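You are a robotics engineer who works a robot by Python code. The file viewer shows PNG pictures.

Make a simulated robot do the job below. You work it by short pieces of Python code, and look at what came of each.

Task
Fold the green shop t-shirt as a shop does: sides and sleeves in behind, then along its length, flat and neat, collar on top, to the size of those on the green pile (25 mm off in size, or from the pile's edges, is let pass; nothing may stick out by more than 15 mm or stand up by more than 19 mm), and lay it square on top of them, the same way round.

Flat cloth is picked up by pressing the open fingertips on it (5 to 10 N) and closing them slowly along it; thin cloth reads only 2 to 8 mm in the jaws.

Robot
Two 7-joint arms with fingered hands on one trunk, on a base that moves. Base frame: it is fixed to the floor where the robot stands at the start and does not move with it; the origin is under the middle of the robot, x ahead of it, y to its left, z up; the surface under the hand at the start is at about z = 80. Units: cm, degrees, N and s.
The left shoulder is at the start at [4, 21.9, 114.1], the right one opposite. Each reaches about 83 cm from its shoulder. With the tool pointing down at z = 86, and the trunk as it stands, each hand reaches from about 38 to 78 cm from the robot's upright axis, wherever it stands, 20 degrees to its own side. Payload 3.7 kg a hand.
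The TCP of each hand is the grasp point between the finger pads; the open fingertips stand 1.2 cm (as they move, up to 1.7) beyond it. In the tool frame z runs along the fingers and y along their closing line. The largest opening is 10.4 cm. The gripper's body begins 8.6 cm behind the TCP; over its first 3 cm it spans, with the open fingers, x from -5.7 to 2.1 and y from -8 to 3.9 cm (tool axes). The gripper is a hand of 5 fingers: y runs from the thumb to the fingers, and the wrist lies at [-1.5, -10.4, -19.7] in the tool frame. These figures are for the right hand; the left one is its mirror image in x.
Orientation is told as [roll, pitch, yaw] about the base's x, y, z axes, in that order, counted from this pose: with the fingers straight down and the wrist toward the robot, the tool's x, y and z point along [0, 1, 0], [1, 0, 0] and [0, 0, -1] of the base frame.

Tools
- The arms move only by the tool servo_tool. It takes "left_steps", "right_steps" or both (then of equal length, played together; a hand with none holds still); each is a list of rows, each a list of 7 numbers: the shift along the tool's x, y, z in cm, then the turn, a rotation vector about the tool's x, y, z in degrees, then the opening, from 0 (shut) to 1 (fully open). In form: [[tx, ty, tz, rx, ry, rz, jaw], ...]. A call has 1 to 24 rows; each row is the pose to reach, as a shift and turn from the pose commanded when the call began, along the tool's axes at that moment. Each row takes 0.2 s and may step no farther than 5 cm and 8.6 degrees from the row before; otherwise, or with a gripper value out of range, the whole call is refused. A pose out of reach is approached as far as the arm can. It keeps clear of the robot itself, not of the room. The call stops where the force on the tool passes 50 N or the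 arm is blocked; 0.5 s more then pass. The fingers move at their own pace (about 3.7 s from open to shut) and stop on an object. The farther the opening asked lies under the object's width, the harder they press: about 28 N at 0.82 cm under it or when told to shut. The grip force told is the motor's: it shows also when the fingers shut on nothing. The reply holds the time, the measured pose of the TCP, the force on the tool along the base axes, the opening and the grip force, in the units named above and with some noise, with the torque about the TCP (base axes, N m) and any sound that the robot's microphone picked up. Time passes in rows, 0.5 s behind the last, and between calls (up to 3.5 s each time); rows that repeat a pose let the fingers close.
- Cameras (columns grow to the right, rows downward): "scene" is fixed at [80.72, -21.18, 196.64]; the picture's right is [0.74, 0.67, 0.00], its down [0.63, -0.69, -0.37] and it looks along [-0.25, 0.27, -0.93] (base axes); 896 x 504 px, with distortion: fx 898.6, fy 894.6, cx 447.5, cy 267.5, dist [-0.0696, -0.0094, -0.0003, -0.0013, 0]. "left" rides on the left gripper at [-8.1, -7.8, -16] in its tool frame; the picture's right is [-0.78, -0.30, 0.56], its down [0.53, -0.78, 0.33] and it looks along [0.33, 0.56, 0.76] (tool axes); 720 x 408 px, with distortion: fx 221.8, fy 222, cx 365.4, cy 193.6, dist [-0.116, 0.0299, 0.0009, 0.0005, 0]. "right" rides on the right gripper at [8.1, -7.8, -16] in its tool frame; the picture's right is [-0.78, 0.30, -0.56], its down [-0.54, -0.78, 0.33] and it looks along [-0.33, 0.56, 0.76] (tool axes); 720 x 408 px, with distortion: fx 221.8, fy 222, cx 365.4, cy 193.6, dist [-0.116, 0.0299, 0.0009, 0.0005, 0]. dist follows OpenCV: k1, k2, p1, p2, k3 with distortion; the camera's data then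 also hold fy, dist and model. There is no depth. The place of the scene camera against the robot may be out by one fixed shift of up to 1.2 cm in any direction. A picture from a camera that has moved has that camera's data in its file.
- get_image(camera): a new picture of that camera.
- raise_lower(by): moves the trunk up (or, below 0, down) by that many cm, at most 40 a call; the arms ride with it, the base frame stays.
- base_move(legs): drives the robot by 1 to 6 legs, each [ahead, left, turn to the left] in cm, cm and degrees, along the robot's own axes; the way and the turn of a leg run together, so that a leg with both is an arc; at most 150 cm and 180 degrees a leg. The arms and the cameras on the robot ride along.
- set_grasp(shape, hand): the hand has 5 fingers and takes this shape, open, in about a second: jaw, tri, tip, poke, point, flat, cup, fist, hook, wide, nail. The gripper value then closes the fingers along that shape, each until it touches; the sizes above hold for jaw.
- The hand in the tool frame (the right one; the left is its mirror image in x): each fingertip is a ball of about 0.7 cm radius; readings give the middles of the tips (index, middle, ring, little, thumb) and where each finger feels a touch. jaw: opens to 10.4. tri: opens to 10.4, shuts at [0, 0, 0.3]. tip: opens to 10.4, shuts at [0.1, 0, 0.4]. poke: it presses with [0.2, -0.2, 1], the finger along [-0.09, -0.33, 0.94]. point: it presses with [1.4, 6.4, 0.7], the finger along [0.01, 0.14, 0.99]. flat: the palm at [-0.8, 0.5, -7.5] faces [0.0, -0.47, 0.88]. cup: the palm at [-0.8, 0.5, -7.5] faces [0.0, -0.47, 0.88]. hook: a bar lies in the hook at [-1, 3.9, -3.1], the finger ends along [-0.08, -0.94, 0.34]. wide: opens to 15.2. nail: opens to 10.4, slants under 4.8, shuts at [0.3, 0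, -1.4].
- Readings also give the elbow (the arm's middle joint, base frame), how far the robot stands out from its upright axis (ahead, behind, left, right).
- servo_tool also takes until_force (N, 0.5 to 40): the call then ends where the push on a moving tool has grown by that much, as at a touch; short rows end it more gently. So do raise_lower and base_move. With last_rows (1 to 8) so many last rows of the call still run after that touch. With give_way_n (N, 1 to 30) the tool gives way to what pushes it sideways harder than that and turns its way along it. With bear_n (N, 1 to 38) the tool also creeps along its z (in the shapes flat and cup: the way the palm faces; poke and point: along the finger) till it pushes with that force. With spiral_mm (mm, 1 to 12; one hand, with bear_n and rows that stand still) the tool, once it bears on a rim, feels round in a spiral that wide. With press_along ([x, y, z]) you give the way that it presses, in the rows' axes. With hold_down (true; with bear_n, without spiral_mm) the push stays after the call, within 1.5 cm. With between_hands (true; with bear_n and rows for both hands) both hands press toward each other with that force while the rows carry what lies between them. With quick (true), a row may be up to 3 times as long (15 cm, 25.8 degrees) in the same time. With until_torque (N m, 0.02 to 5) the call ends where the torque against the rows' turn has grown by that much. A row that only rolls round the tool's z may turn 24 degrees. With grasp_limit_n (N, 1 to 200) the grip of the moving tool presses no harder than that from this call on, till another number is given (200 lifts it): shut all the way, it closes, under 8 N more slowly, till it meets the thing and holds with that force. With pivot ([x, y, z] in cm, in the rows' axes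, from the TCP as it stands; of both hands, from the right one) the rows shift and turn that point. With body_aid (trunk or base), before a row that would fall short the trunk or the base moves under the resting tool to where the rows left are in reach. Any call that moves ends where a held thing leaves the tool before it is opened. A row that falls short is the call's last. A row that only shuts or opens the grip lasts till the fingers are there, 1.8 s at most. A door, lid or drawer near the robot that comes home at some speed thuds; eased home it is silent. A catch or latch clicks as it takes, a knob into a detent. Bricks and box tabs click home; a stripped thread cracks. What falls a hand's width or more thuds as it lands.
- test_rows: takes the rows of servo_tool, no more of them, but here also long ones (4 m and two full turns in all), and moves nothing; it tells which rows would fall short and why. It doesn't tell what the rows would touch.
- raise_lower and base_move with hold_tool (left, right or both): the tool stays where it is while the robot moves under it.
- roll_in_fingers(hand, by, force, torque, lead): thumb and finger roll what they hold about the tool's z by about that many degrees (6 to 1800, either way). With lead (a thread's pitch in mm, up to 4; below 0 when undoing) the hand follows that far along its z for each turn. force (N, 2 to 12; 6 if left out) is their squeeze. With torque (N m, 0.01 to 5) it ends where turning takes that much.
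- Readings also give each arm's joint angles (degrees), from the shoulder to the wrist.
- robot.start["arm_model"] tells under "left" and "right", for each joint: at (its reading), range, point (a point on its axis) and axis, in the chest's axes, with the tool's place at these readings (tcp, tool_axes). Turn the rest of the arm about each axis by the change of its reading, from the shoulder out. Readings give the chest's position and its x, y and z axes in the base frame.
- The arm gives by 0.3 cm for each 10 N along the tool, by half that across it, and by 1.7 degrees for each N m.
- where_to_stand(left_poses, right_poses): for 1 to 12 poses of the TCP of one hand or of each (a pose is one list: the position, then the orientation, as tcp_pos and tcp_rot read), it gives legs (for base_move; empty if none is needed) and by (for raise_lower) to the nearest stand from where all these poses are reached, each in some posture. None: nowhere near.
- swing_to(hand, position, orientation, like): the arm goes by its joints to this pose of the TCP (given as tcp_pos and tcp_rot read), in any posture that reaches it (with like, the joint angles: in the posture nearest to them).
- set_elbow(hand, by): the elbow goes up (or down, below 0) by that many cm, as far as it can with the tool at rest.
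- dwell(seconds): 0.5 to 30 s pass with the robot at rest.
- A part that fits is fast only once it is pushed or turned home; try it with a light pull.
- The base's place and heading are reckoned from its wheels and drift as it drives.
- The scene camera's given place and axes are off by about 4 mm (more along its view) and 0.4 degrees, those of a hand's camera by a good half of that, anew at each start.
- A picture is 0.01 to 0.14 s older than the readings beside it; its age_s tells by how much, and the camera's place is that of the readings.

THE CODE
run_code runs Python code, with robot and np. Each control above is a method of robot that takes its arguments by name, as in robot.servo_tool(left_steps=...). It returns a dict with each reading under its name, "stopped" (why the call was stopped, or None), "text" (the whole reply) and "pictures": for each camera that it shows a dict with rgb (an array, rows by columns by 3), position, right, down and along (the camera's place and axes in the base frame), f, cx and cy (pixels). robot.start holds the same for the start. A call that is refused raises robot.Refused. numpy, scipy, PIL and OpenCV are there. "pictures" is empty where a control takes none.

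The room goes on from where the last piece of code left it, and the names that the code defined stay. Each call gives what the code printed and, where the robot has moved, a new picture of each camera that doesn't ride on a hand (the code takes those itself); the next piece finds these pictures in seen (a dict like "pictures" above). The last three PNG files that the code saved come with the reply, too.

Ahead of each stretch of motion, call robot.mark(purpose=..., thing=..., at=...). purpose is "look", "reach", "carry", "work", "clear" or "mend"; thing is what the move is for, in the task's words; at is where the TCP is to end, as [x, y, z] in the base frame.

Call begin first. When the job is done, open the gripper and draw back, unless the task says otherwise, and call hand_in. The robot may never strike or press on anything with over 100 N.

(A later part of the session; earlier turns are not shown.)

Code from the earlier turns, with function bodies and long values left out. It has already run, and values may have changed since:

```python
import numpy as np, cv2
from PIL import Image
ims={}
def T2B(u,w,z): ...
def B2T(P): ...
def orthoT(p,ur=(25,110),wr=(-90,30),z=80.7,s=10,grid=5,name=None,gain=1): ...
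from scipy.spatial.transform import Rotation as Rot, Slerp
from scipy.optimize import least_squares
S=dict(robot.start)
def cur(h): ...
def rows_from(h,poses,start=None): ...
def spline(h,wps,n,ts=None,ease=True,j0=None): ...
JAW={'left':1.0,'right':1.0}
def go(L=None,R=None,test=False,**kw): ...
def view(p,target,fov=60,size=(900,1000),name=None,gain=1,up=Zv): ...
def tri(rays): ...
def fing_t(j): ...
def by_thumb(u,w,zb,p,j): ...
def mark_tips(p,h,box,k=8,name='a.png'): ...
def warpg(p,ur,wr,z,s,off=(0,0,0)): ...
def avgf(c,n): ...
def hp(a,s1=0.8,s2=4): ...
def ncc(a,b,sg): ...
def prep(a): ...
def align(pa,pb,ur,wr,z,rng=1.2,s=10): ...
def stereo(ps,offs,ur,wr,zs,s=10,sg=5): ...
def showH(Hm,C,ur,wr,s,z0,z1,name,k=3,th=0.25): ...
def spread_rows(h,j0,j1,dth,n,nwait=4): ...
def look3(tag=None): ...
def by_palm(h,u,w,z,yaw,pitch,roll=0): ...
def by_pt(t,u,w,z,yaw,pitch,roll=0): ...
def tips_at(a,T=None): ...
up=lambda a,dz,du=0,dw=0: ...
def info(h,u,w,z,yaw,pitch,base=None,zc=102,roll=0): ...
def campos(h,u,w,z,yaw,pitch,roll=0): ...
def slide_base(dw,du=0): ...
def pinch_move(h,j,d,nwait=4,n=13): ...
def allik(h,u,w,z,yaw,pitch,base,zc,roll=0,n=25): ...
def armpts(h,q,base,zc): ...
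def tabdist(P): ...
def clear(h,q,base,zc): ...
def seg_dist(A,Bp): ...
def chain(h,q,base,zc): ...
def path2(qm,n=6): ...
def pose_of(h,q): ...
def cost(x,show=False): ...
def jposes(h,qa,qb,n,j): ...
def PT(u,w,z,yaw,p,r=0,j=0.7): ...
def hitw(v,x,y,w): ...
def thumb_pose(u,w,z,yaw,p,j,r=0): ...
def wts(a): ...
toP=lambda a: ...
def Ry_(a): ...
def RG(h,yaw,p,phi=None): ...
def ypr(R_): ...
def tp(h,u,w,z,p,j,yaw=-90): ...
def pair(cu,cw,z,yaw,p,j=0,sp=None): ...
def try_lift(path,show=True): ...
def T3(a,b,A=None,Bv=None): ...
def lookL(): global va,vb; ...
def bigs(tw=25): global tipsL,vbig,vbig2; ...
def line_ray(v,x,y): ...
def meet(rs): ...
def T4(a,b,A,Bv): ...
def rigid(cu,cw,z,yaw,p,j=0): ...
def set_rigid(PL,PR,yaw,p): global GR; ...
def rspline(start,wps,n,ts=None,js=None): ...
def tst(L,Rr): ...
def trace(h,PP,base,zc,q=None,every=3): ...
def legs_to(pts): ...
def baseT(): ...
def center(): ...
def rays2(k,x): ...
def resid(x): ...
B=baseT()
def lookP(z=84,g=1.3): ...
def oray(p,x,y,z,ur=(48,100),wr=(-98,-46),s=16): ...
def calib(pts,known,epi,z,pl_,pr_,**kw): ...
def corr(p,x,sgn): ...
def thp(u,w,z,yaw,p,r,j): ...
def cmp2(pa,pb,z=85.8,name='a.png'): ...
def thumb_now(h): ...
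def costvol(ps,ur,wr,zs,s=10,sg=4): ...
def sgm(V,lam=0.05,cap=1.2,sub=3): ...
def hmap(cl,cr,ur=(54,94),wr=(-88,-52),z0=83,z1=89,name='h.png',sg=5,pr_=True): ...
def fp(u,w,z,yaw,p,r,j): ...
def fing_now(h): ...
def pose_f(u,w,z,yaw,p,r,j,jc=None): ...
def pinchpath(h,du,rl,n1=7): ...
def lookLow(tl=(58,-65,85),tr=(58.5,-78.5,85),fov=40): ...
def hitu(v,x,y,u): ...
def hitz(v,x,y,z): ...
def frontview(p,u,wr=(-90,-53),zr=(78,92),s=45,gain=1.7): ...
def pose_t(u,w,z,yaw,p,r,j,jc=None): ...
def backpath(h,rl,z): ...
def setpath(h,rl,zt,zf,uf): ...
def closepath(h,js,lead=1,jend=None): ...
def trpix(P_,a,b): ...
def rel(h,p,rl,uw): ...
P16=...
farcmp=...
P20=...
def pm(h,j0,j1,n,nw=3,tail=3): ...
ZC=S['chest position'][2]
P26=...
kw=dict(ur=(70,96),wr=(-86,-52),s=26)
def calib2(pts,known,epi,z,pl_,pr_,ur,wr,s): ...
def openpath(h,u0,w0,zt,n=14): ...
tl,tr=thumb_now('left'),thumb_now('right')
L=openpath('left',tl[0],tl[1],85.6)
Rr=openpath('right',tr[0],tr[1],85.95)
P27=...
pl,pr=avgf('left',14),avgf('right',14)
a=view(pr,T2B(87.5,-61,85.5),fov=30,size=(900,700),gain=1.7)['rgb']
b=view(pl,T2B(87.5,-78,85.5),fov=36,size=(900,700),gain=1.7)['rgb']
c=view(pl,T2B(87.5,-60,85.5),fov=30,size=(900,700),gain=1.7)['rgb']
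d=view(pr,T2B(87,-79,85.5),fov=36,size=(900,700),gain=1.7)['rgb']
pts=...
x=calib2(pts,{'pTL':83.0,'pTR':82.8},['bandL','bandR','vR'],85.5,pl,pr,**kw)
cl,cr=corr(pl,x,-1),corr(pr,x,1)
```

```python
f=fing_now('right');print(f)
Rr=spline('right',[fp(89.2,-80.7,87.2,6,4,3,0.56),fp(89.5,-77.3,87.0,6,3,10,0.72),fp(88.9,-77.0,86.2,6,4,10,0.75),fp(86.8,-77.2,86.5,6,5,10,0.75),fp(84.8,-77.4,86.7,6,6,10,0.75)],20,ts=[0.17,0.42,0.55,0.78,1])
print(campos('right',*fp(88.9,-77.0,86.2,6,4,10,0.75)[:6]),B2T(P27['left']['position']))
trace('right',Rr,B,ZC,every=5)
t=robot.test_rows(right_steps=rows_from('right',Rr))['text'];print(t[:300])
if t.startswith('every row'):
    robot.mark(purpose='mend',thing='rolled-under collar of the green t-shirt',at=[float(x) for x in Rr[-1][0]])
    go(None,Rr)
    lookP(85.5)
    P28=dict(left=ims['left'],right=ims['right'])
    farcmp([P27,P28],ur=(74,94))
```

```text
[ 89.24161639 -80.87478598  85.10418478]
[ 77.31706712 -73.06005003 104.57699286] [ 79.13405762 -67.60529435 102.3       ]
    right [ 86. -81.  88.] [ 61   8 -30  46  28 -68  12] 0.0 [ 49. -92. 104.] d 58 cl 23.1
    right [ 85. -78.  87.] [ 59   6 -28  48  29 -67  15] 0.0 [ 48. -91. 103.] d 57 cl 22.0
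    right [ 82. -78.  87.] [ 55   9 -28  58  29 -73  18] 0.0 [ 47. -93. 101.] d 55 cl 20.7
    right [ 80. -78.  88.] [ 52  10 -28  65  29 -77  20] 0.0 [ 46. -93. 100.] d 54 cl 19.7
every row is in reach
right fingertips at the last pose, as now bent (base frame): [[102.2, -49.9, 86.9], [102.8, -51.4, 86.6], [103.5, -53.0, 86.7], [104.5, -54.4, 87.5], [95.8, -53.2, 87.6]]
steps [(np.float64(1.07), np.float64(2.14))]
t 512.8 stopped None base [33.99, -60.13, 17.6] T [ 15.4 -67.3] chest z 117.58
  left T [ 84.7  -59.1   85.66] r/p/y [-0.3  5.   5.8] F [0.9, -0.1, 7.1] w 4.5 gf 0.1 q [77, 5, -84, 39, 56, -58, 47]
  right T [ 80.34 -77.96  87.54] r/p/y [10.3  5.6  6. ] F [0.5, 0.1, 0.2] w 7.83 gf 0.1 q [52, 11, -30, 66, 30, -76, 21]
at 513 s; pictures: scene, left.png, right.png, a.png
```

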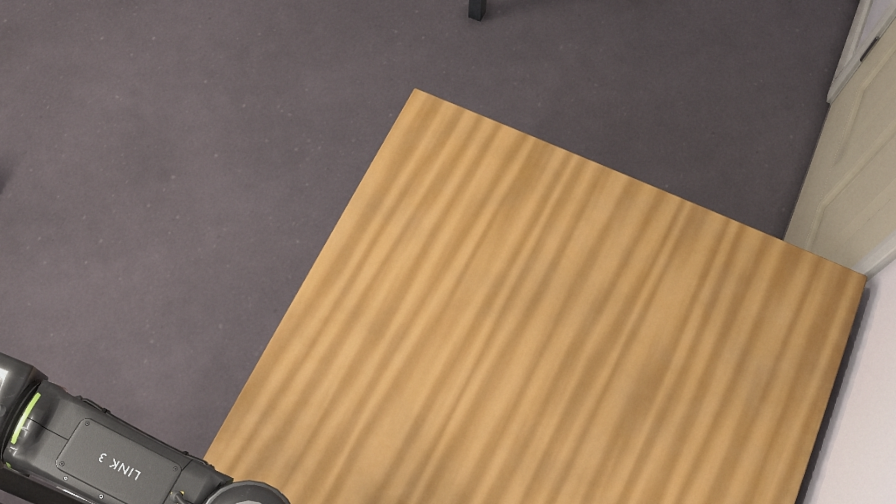

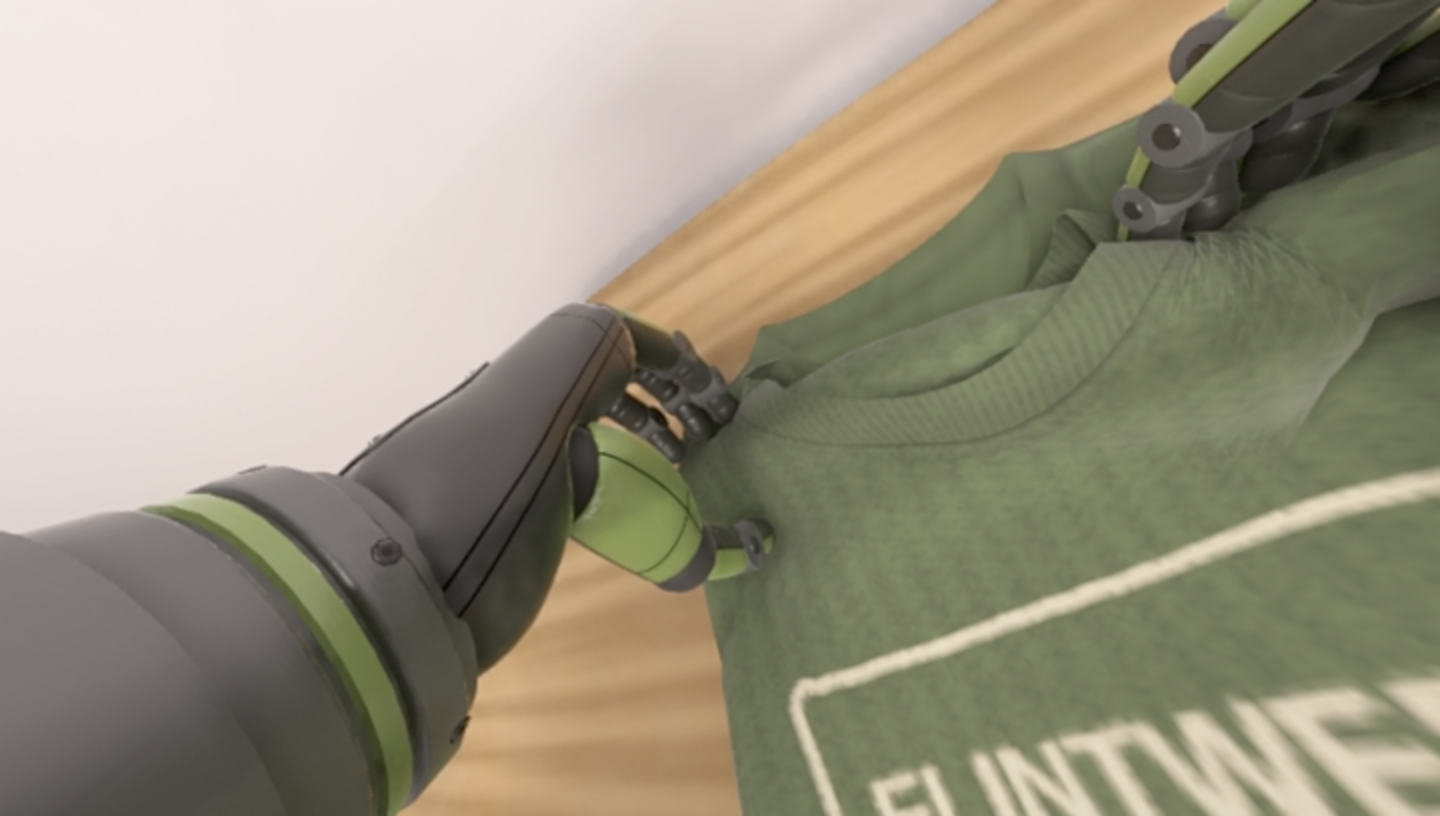

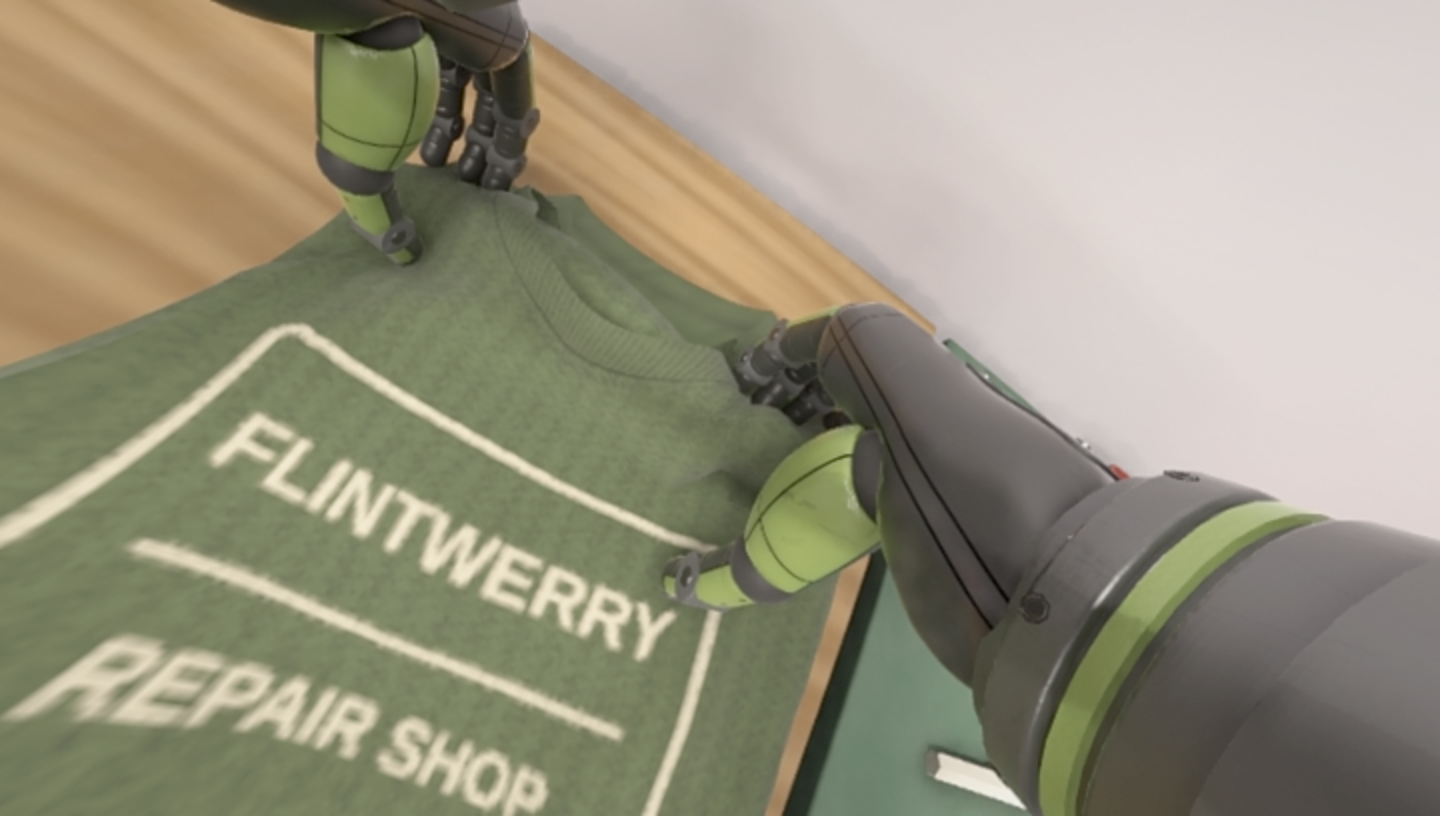

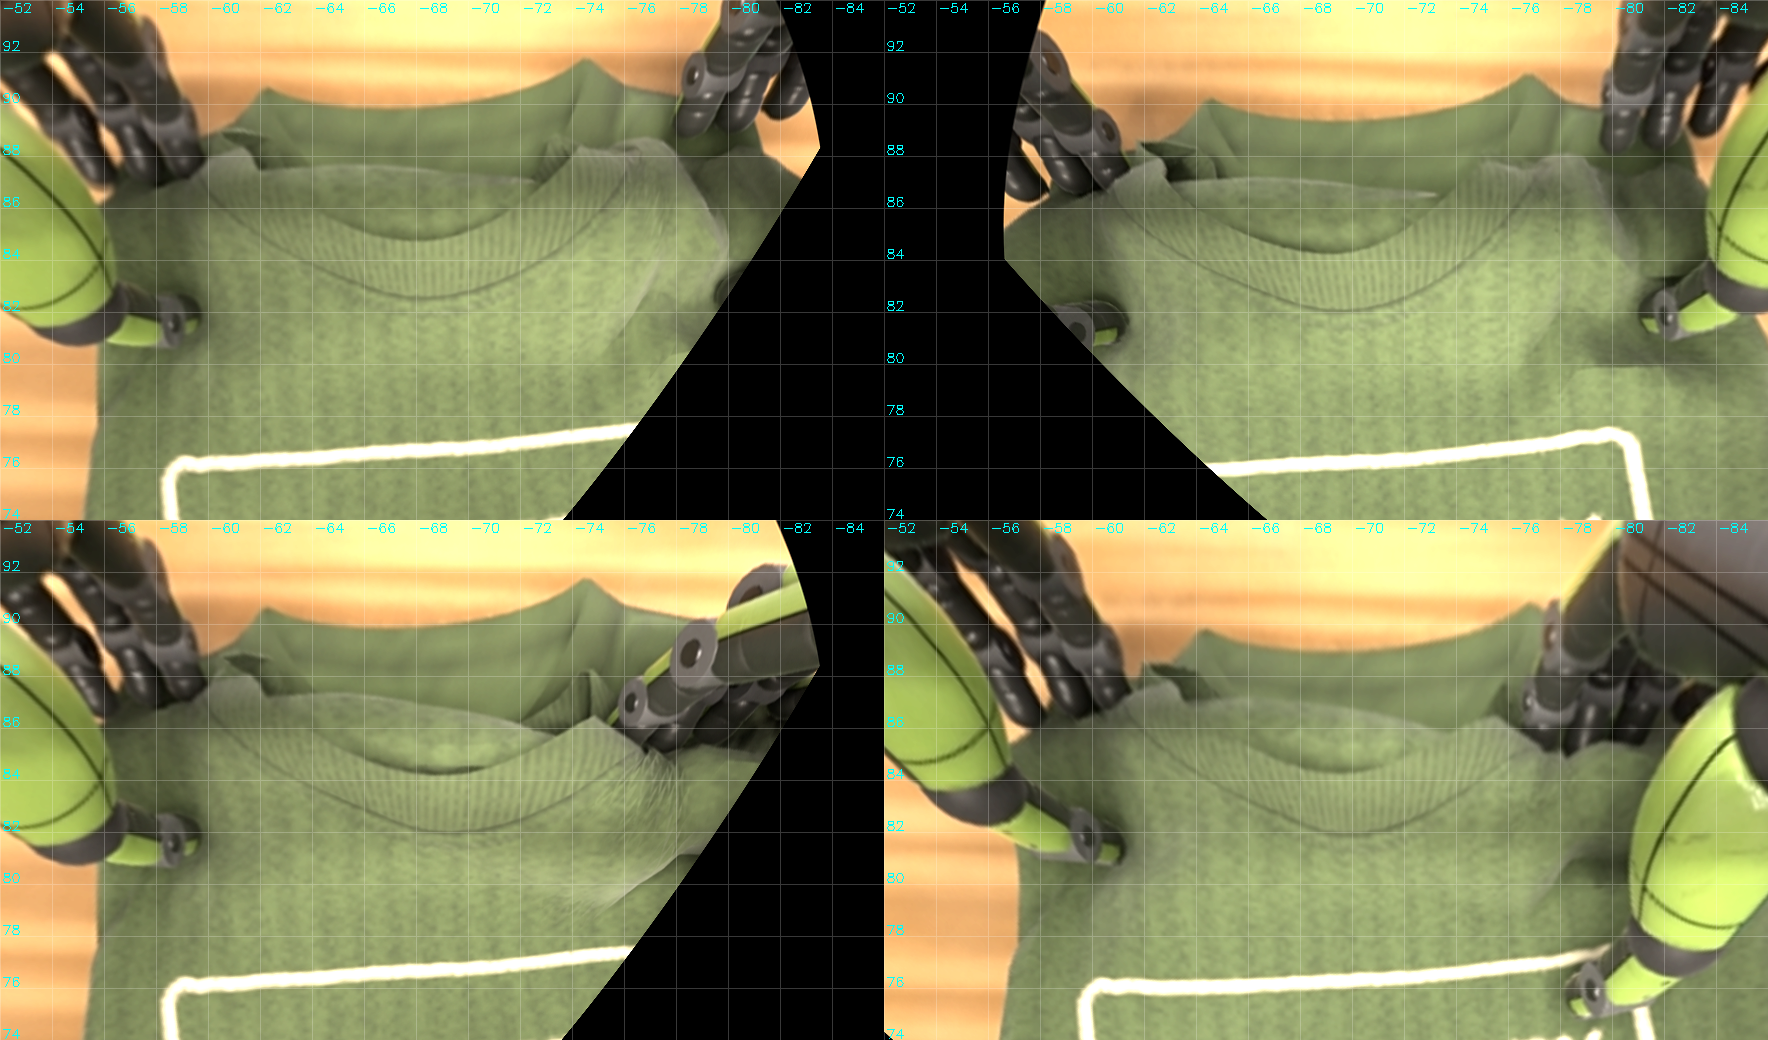

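```python
import inspect
lookP(85.5)
P29=dict(ims)
for h in('left','right'):
    print(h,B2T(cur(h)[0]).round(2),thumb_now(h).round(1),fing_now(h).round(1),JAW[h], B2T(ims[h]['position']).round(1))
print(S['text'] if 'text' in S else S.keys())
```

```text
left [ 84.7  -59.1   85.66] [ 81.2 -59.5  85.7] [ 88.1 -58.8  85. ] 0.54 [ 79.2 -67.6 102.3]
right [ 80.34 -77.96  87.54] [ 75.7 -78.4  87.7] [ 84.8 -77.4  86.7] 0.75 [ 73.7 -73.7 105.4]
t: 512.8
left_tcp_pos: [98.05, -32.44, 85.66]
left_tcp_rot: [-0.3, 5.0, 22.4]
left_force: [0.9, -0.1, 7.1]
left_torque: [0.11, 0.01, 0.03]
left_grip_width: 4.5
left_grip_force: 0.1
left_shape: jaw
left_fingertips: [[-0.58, 2.75, 0.5], [1.13, 2.98, 0.32], [2.74, 2.39, 0.01], [4.22, 2.6, -1.17], [-0.05, -3.11, 0.3]]
left_joint angles: [76.9, 5.1, -84.5, 38.6, 55.7, -58.4, 46.8]
left_elbow: [60.7, -28.11, 110.59]
right_tcp_pos: [99.26, -51.76, 87.54]
right_tcp_rot: [10.3, 5.6, 22.6]
right_force: [0.5, 0.1, 0.2]
right_torque: [0.01, 0.04, 0.03]
right_grip_width: 7.83
right_grip_force: 0.1
right_shape: jaw
right_fingertips: [[0.68, 4.61, 0.34], [-1.08, 4.58, 0.36], [-2.79, 4.55, 0.02], [-4.27, 4.69, -1.39], [0.11, -4.76, 0.21]]
right_joint angles: [52.4, 10.8, -29.5, 65.5, 30.1, -76.1, 21.0]
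right_elbow: [70.61, -77.0, 99.91]
right joints allow a turn about the tool's z of: [70.0, -60.0]
trunk travel left (down, up): [-41.4, 5.8]
robot x, y, heading: [33.99, -60.13, 17.6]
stands out: [76.0, 33.0, 29.0, 34.0]
chest position: [34.43, -60.13, 117.58]
chest axes: [[0.9547, 0.2976, -0.0028], [-0.2976, 0.9547, 0.0004], [0.0028, 0.0004, 1.0]]
stops so far: 1
at 513 s; pictures: a.png, left.png, right.png
```

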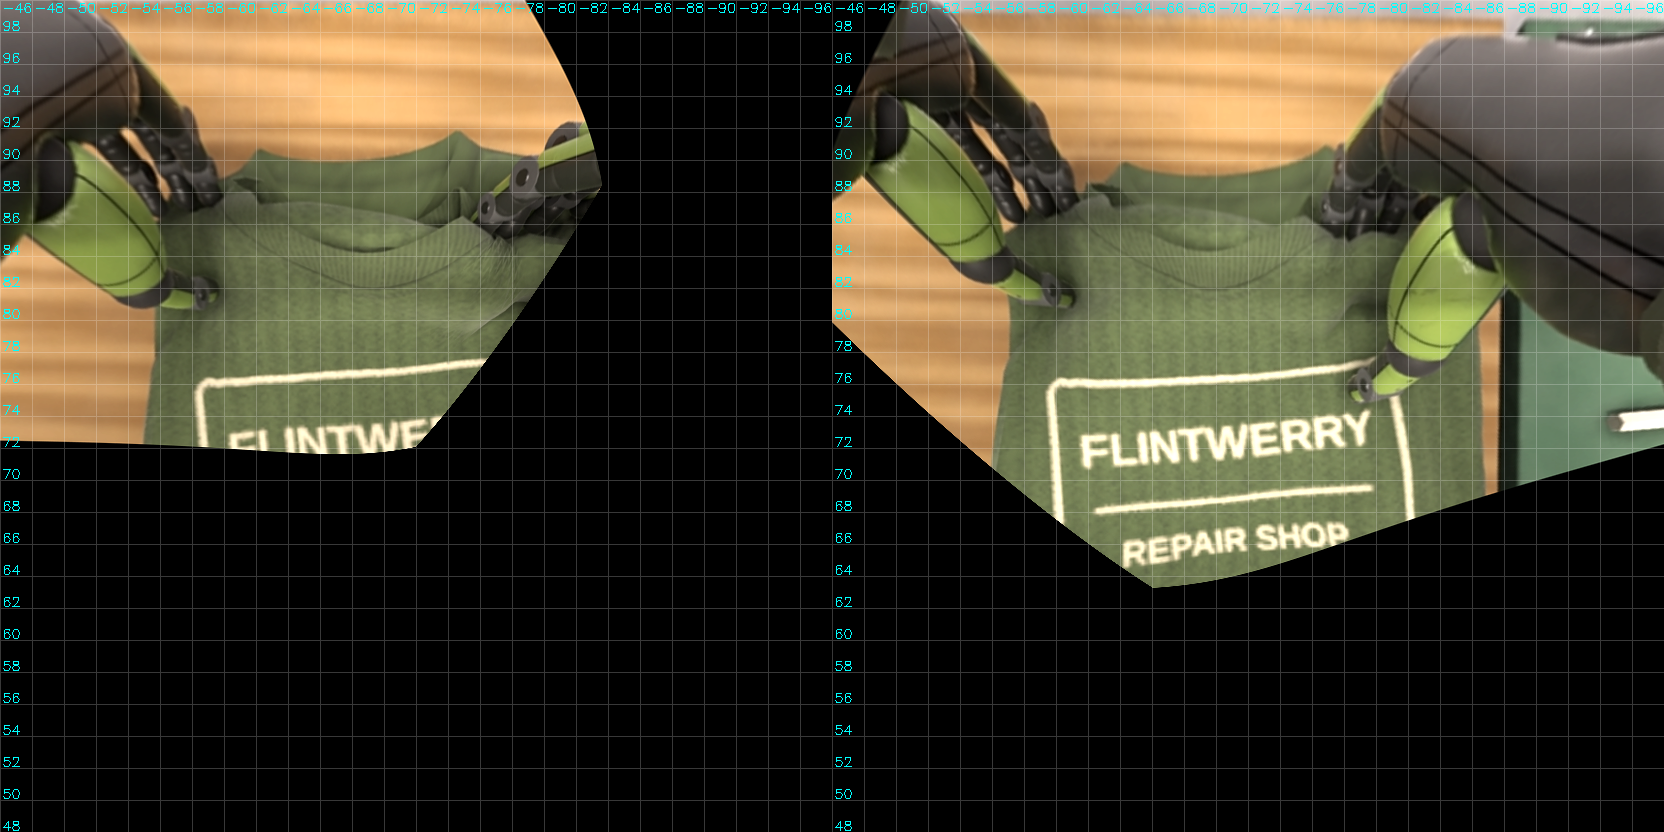

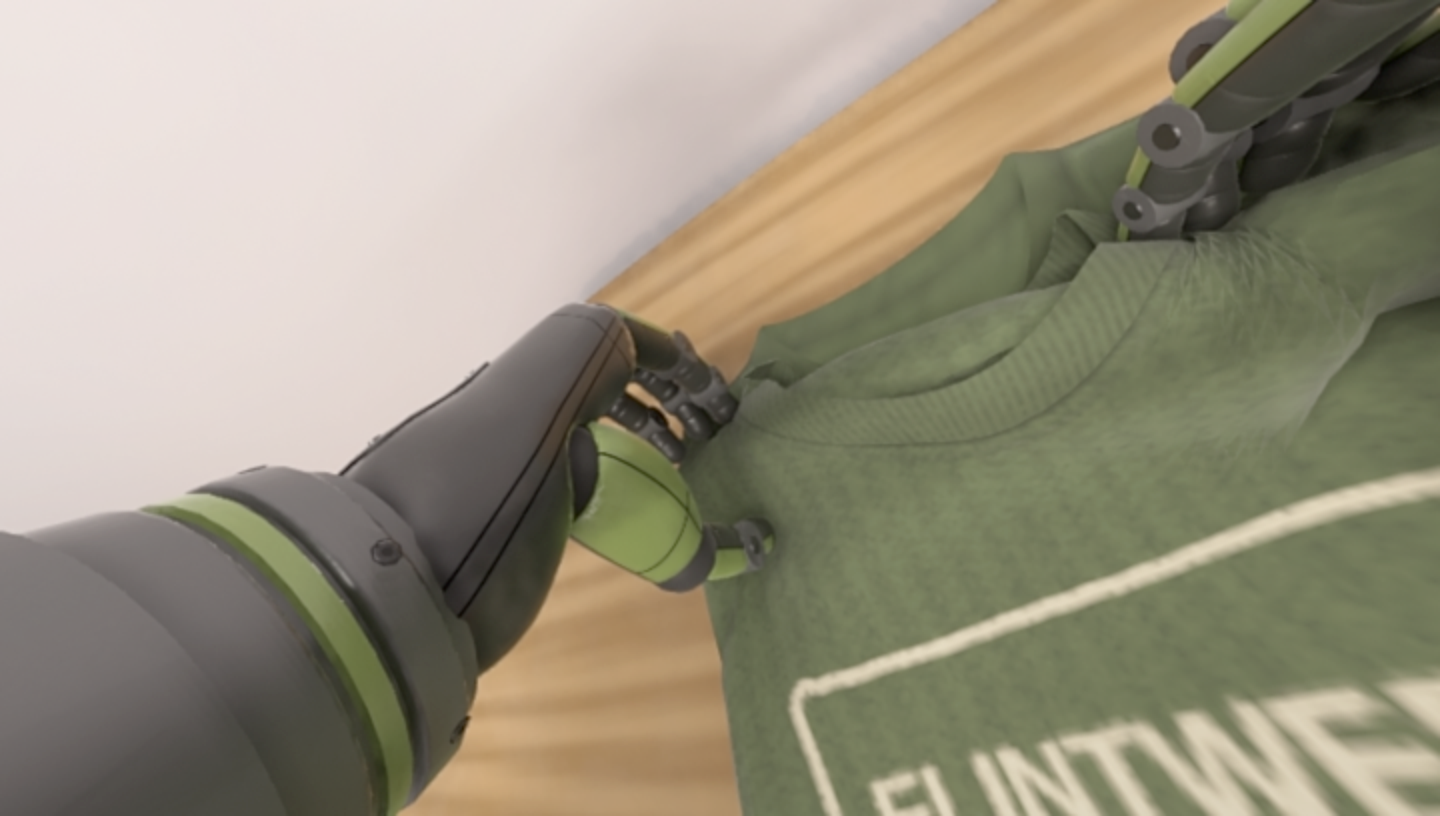

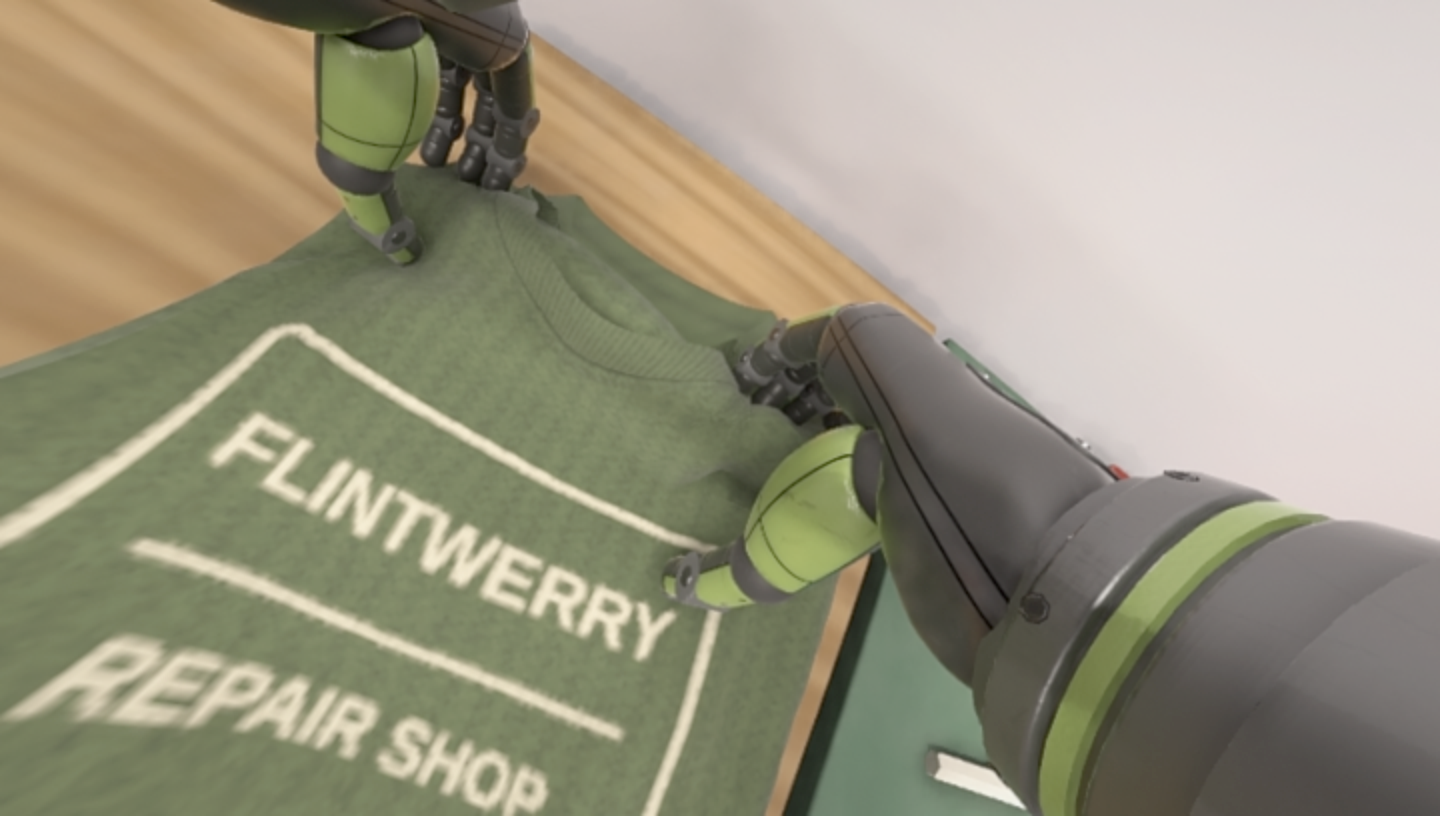

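```python
va=view(ims['left'],T2B(86,-76,85.5),fov=50,size=(1000,900),gain=1.7)
vb=view(ims['right'],T2B(87,-61,85.5),fov=36,size=(900,900),gain=1.7)
Image.fromarray(np.hstack([va['rgb'],vb['rgb']])).save('a.png')
va=view(ims['left'],T2B(87.5,-62,85.5),fov=45,size=(950,900),gain=1.7)
vb=view(ims['right'],T2B(84,-77,85.5),fov=45,size=(950,900),gain=1.7)
Image.fromarray(np.hstack([va['rgb'],vb['rgb']])).save('b.png')
x=np.array([0.5,0.35,0.65,0.1,0.3,-0.12])
cl=corr(ims['left'],x,-1);cr=corr(ims['right'],x,1)
Hm,C=hmap(cl,cr,ur=(70,96),sg=4,pr_=False)
```

```text
at 513 s; pictures: a.png, b.png, h.png
```

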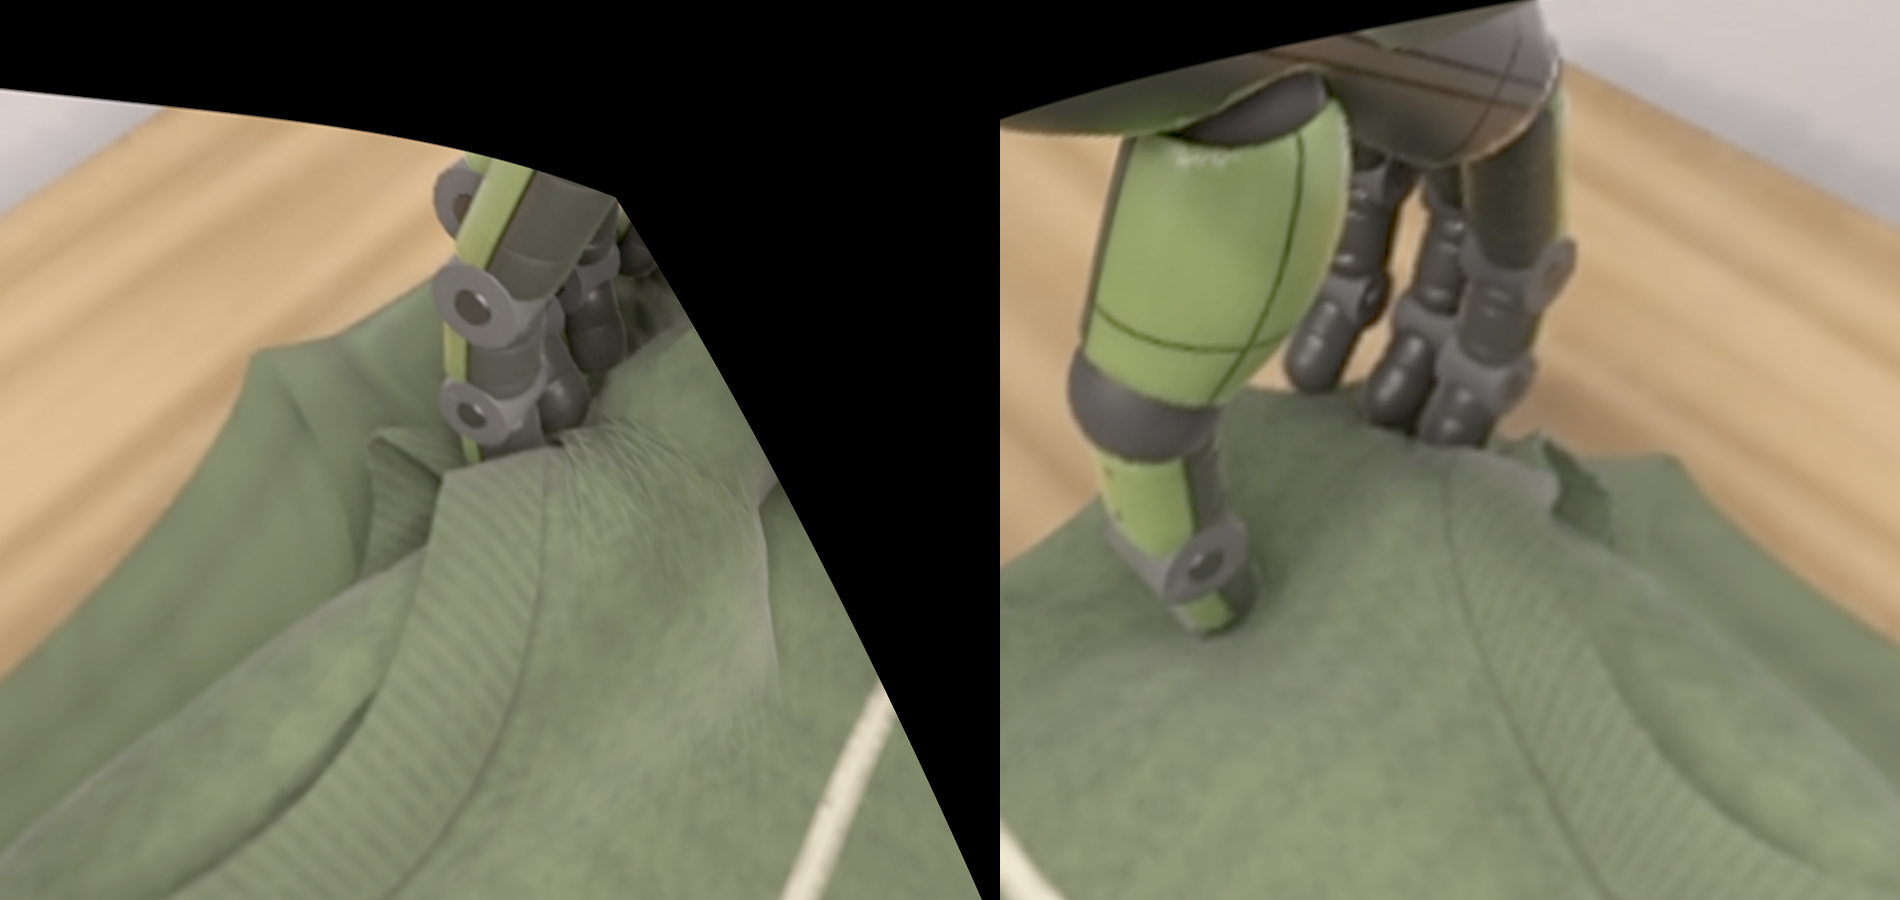

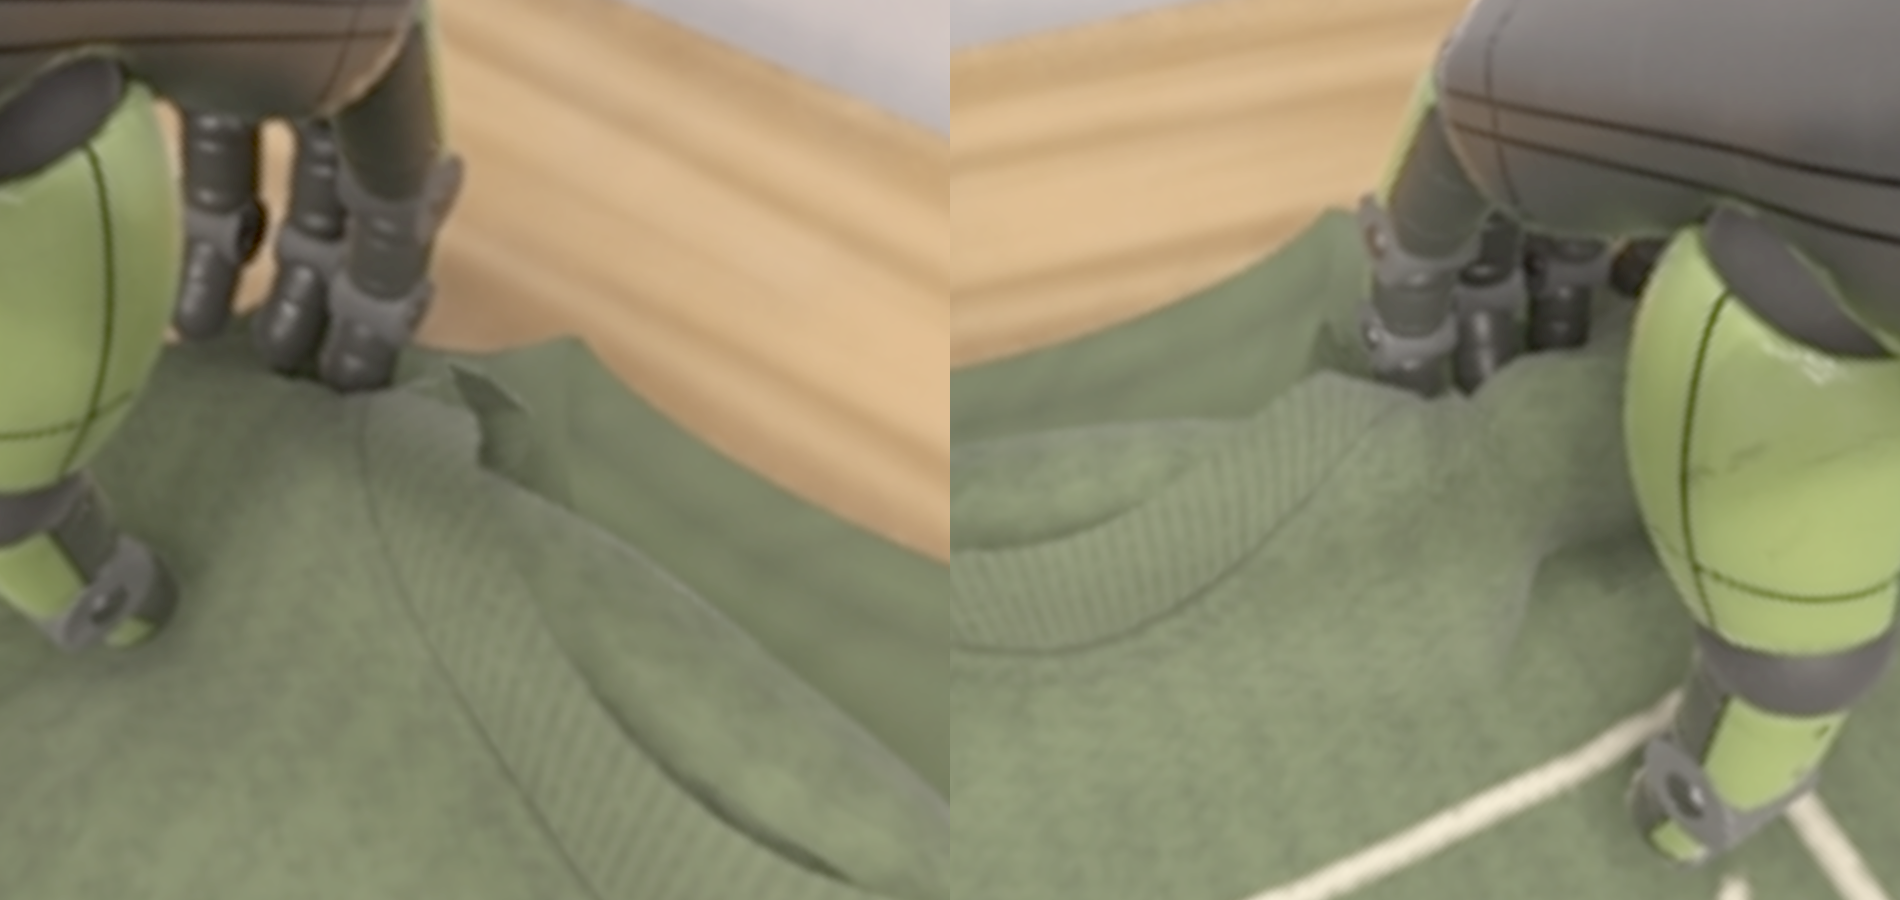

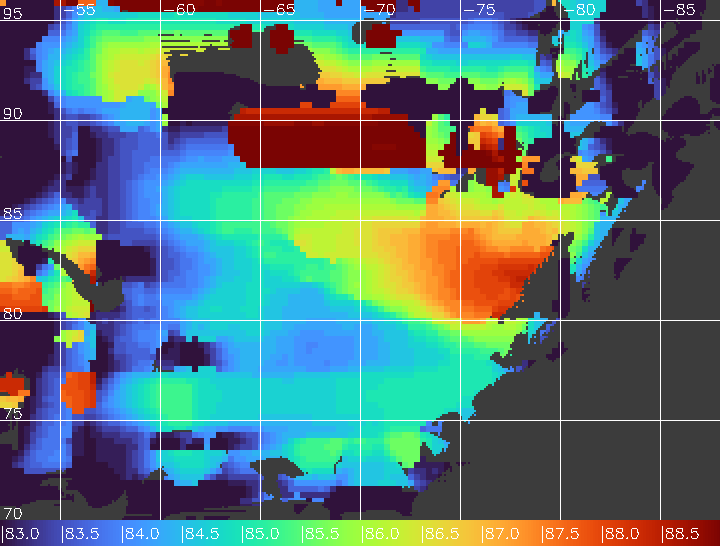

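```python
names=[n for n in globals() if n[0]=='P' and n[1:].isdigit() and isinstance(globals()[n],dict)]
for n in sorted(names,key=lambda s:int(s[1:])):
    p=globals()[n]
    try: print(n,B2T(p['left']['position']).round(1),B2T(p['right']['position']).round(1))
    except Exception as e: print(n,e)
```

```text
P0 [ 52.8 -66.3 111. ] [ 53.5 -79.2 111.1]
P1 [ 54.  -67.5 102.3] [ 53.4 -76.2 102.5]
P2 [ 53.  -67.9 108.3] [ 52.9 -76.7 108.3]
P3 [ 50.8 -69.4 103.2] [ 50.6 -74.9 103.3]
P4 [ 49.5 -69.6 103.3] [ 49.6 -75.4 103.5]
P5 [ 51.2 -69.4 103.2] [ 51.1 -75.1 103.5]
P6 [ 41.3 -69.9  91.9] [ 41.1 -75.7  92.1]
P7 [ 40.9 -70.   93. ] [ 40.8 -75.8  93.1]
P8 [ 47.1 -69.4 102.1] [ 47.1 -75.4 102.3]
P9 [ 48.9 -69.6 100. ] [ 48.9 -75.3 100.4]
P10 [ 45.4 -69.6  97.8] [ 45.2 -75.6  98.1]
P11 [ 51.3 -69.3 101.4] [ 51.1 -75.  101.7]
P12 [ 49.  -69.4  96.7] [ 49.  -75.2  97.3]
P13 [ 47.  -69.6  98.8] [ 47.  -75.5  99. ]
P14 [ 52.7 -69.3 105.1] [ 53.3 -75.  105.4]
P15 [ 50.1 -69.4 104.8] [ 49.7 -75.5 105.1]
P16 [ 64.4 -65.8 108.6] [ 65.8 -75.6 108.8]
P17 [ 71.9 -67.2  98.4] [ 70.7 -77.4  98.8]
P18 [ 68.3 -66.8  98.3] [ 65.8 -77.4  98.8]
P19 [ 70.2 -66.9  98.2] [ 67.8 -77.5  98.9]
P20 [ 70.2 -67.6 104.8] [ 69.4 -74.1 105.3]
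P21 [ 68.6 -67.6 101.8] [ 67.9 -74.2 102.2]
P22 [ 68.7 -67.8 103.8] [ 68.1 -74.4 104.3]
P23 [ 70.4 -68.  103.2] [ 69.4 -75.2 103.7]
P24 [ 67.5 -68.6 100.8] [ 66.8 -76.  101.7]
P25 [ 69.4 -68.6  97.5] [ 69.  -75.4  98. ]
P26 [ 76.3 -67.8 102.3] [ 75.5 -74.3 102.6]
P27 [ 79.1 -67.6 102.3] [ 78.7 -74.  102.5]
P28 [ 79.2 -67.6 102.3] [ 73.7 -73.7 105.4]
P29 [ 79.2 -67.6 102.3] [ 73.7 -73.7 105.4]
at 513 s; pictures: none, as the robot has not moved
```

```python
def cmpP(Ps,ur=(70,95),wr=(-88,-52),z=85.3,s=22,name='a.png'):
    Image.fromarray(np.vstack([np.hstack([orthoT(p_[c],ur,wr,z=z,s=s,grid=2,gain=1.7) for c in('left','right')]) for p_ in Ps])).save(name)
cmpP([P16,P20],ur=(68,94),name='a.png')
cmpP([P26,P27,P29],ur=(74,94),name='b.png')
```

```text
at 513 s; pictures: a.png, b.png
```

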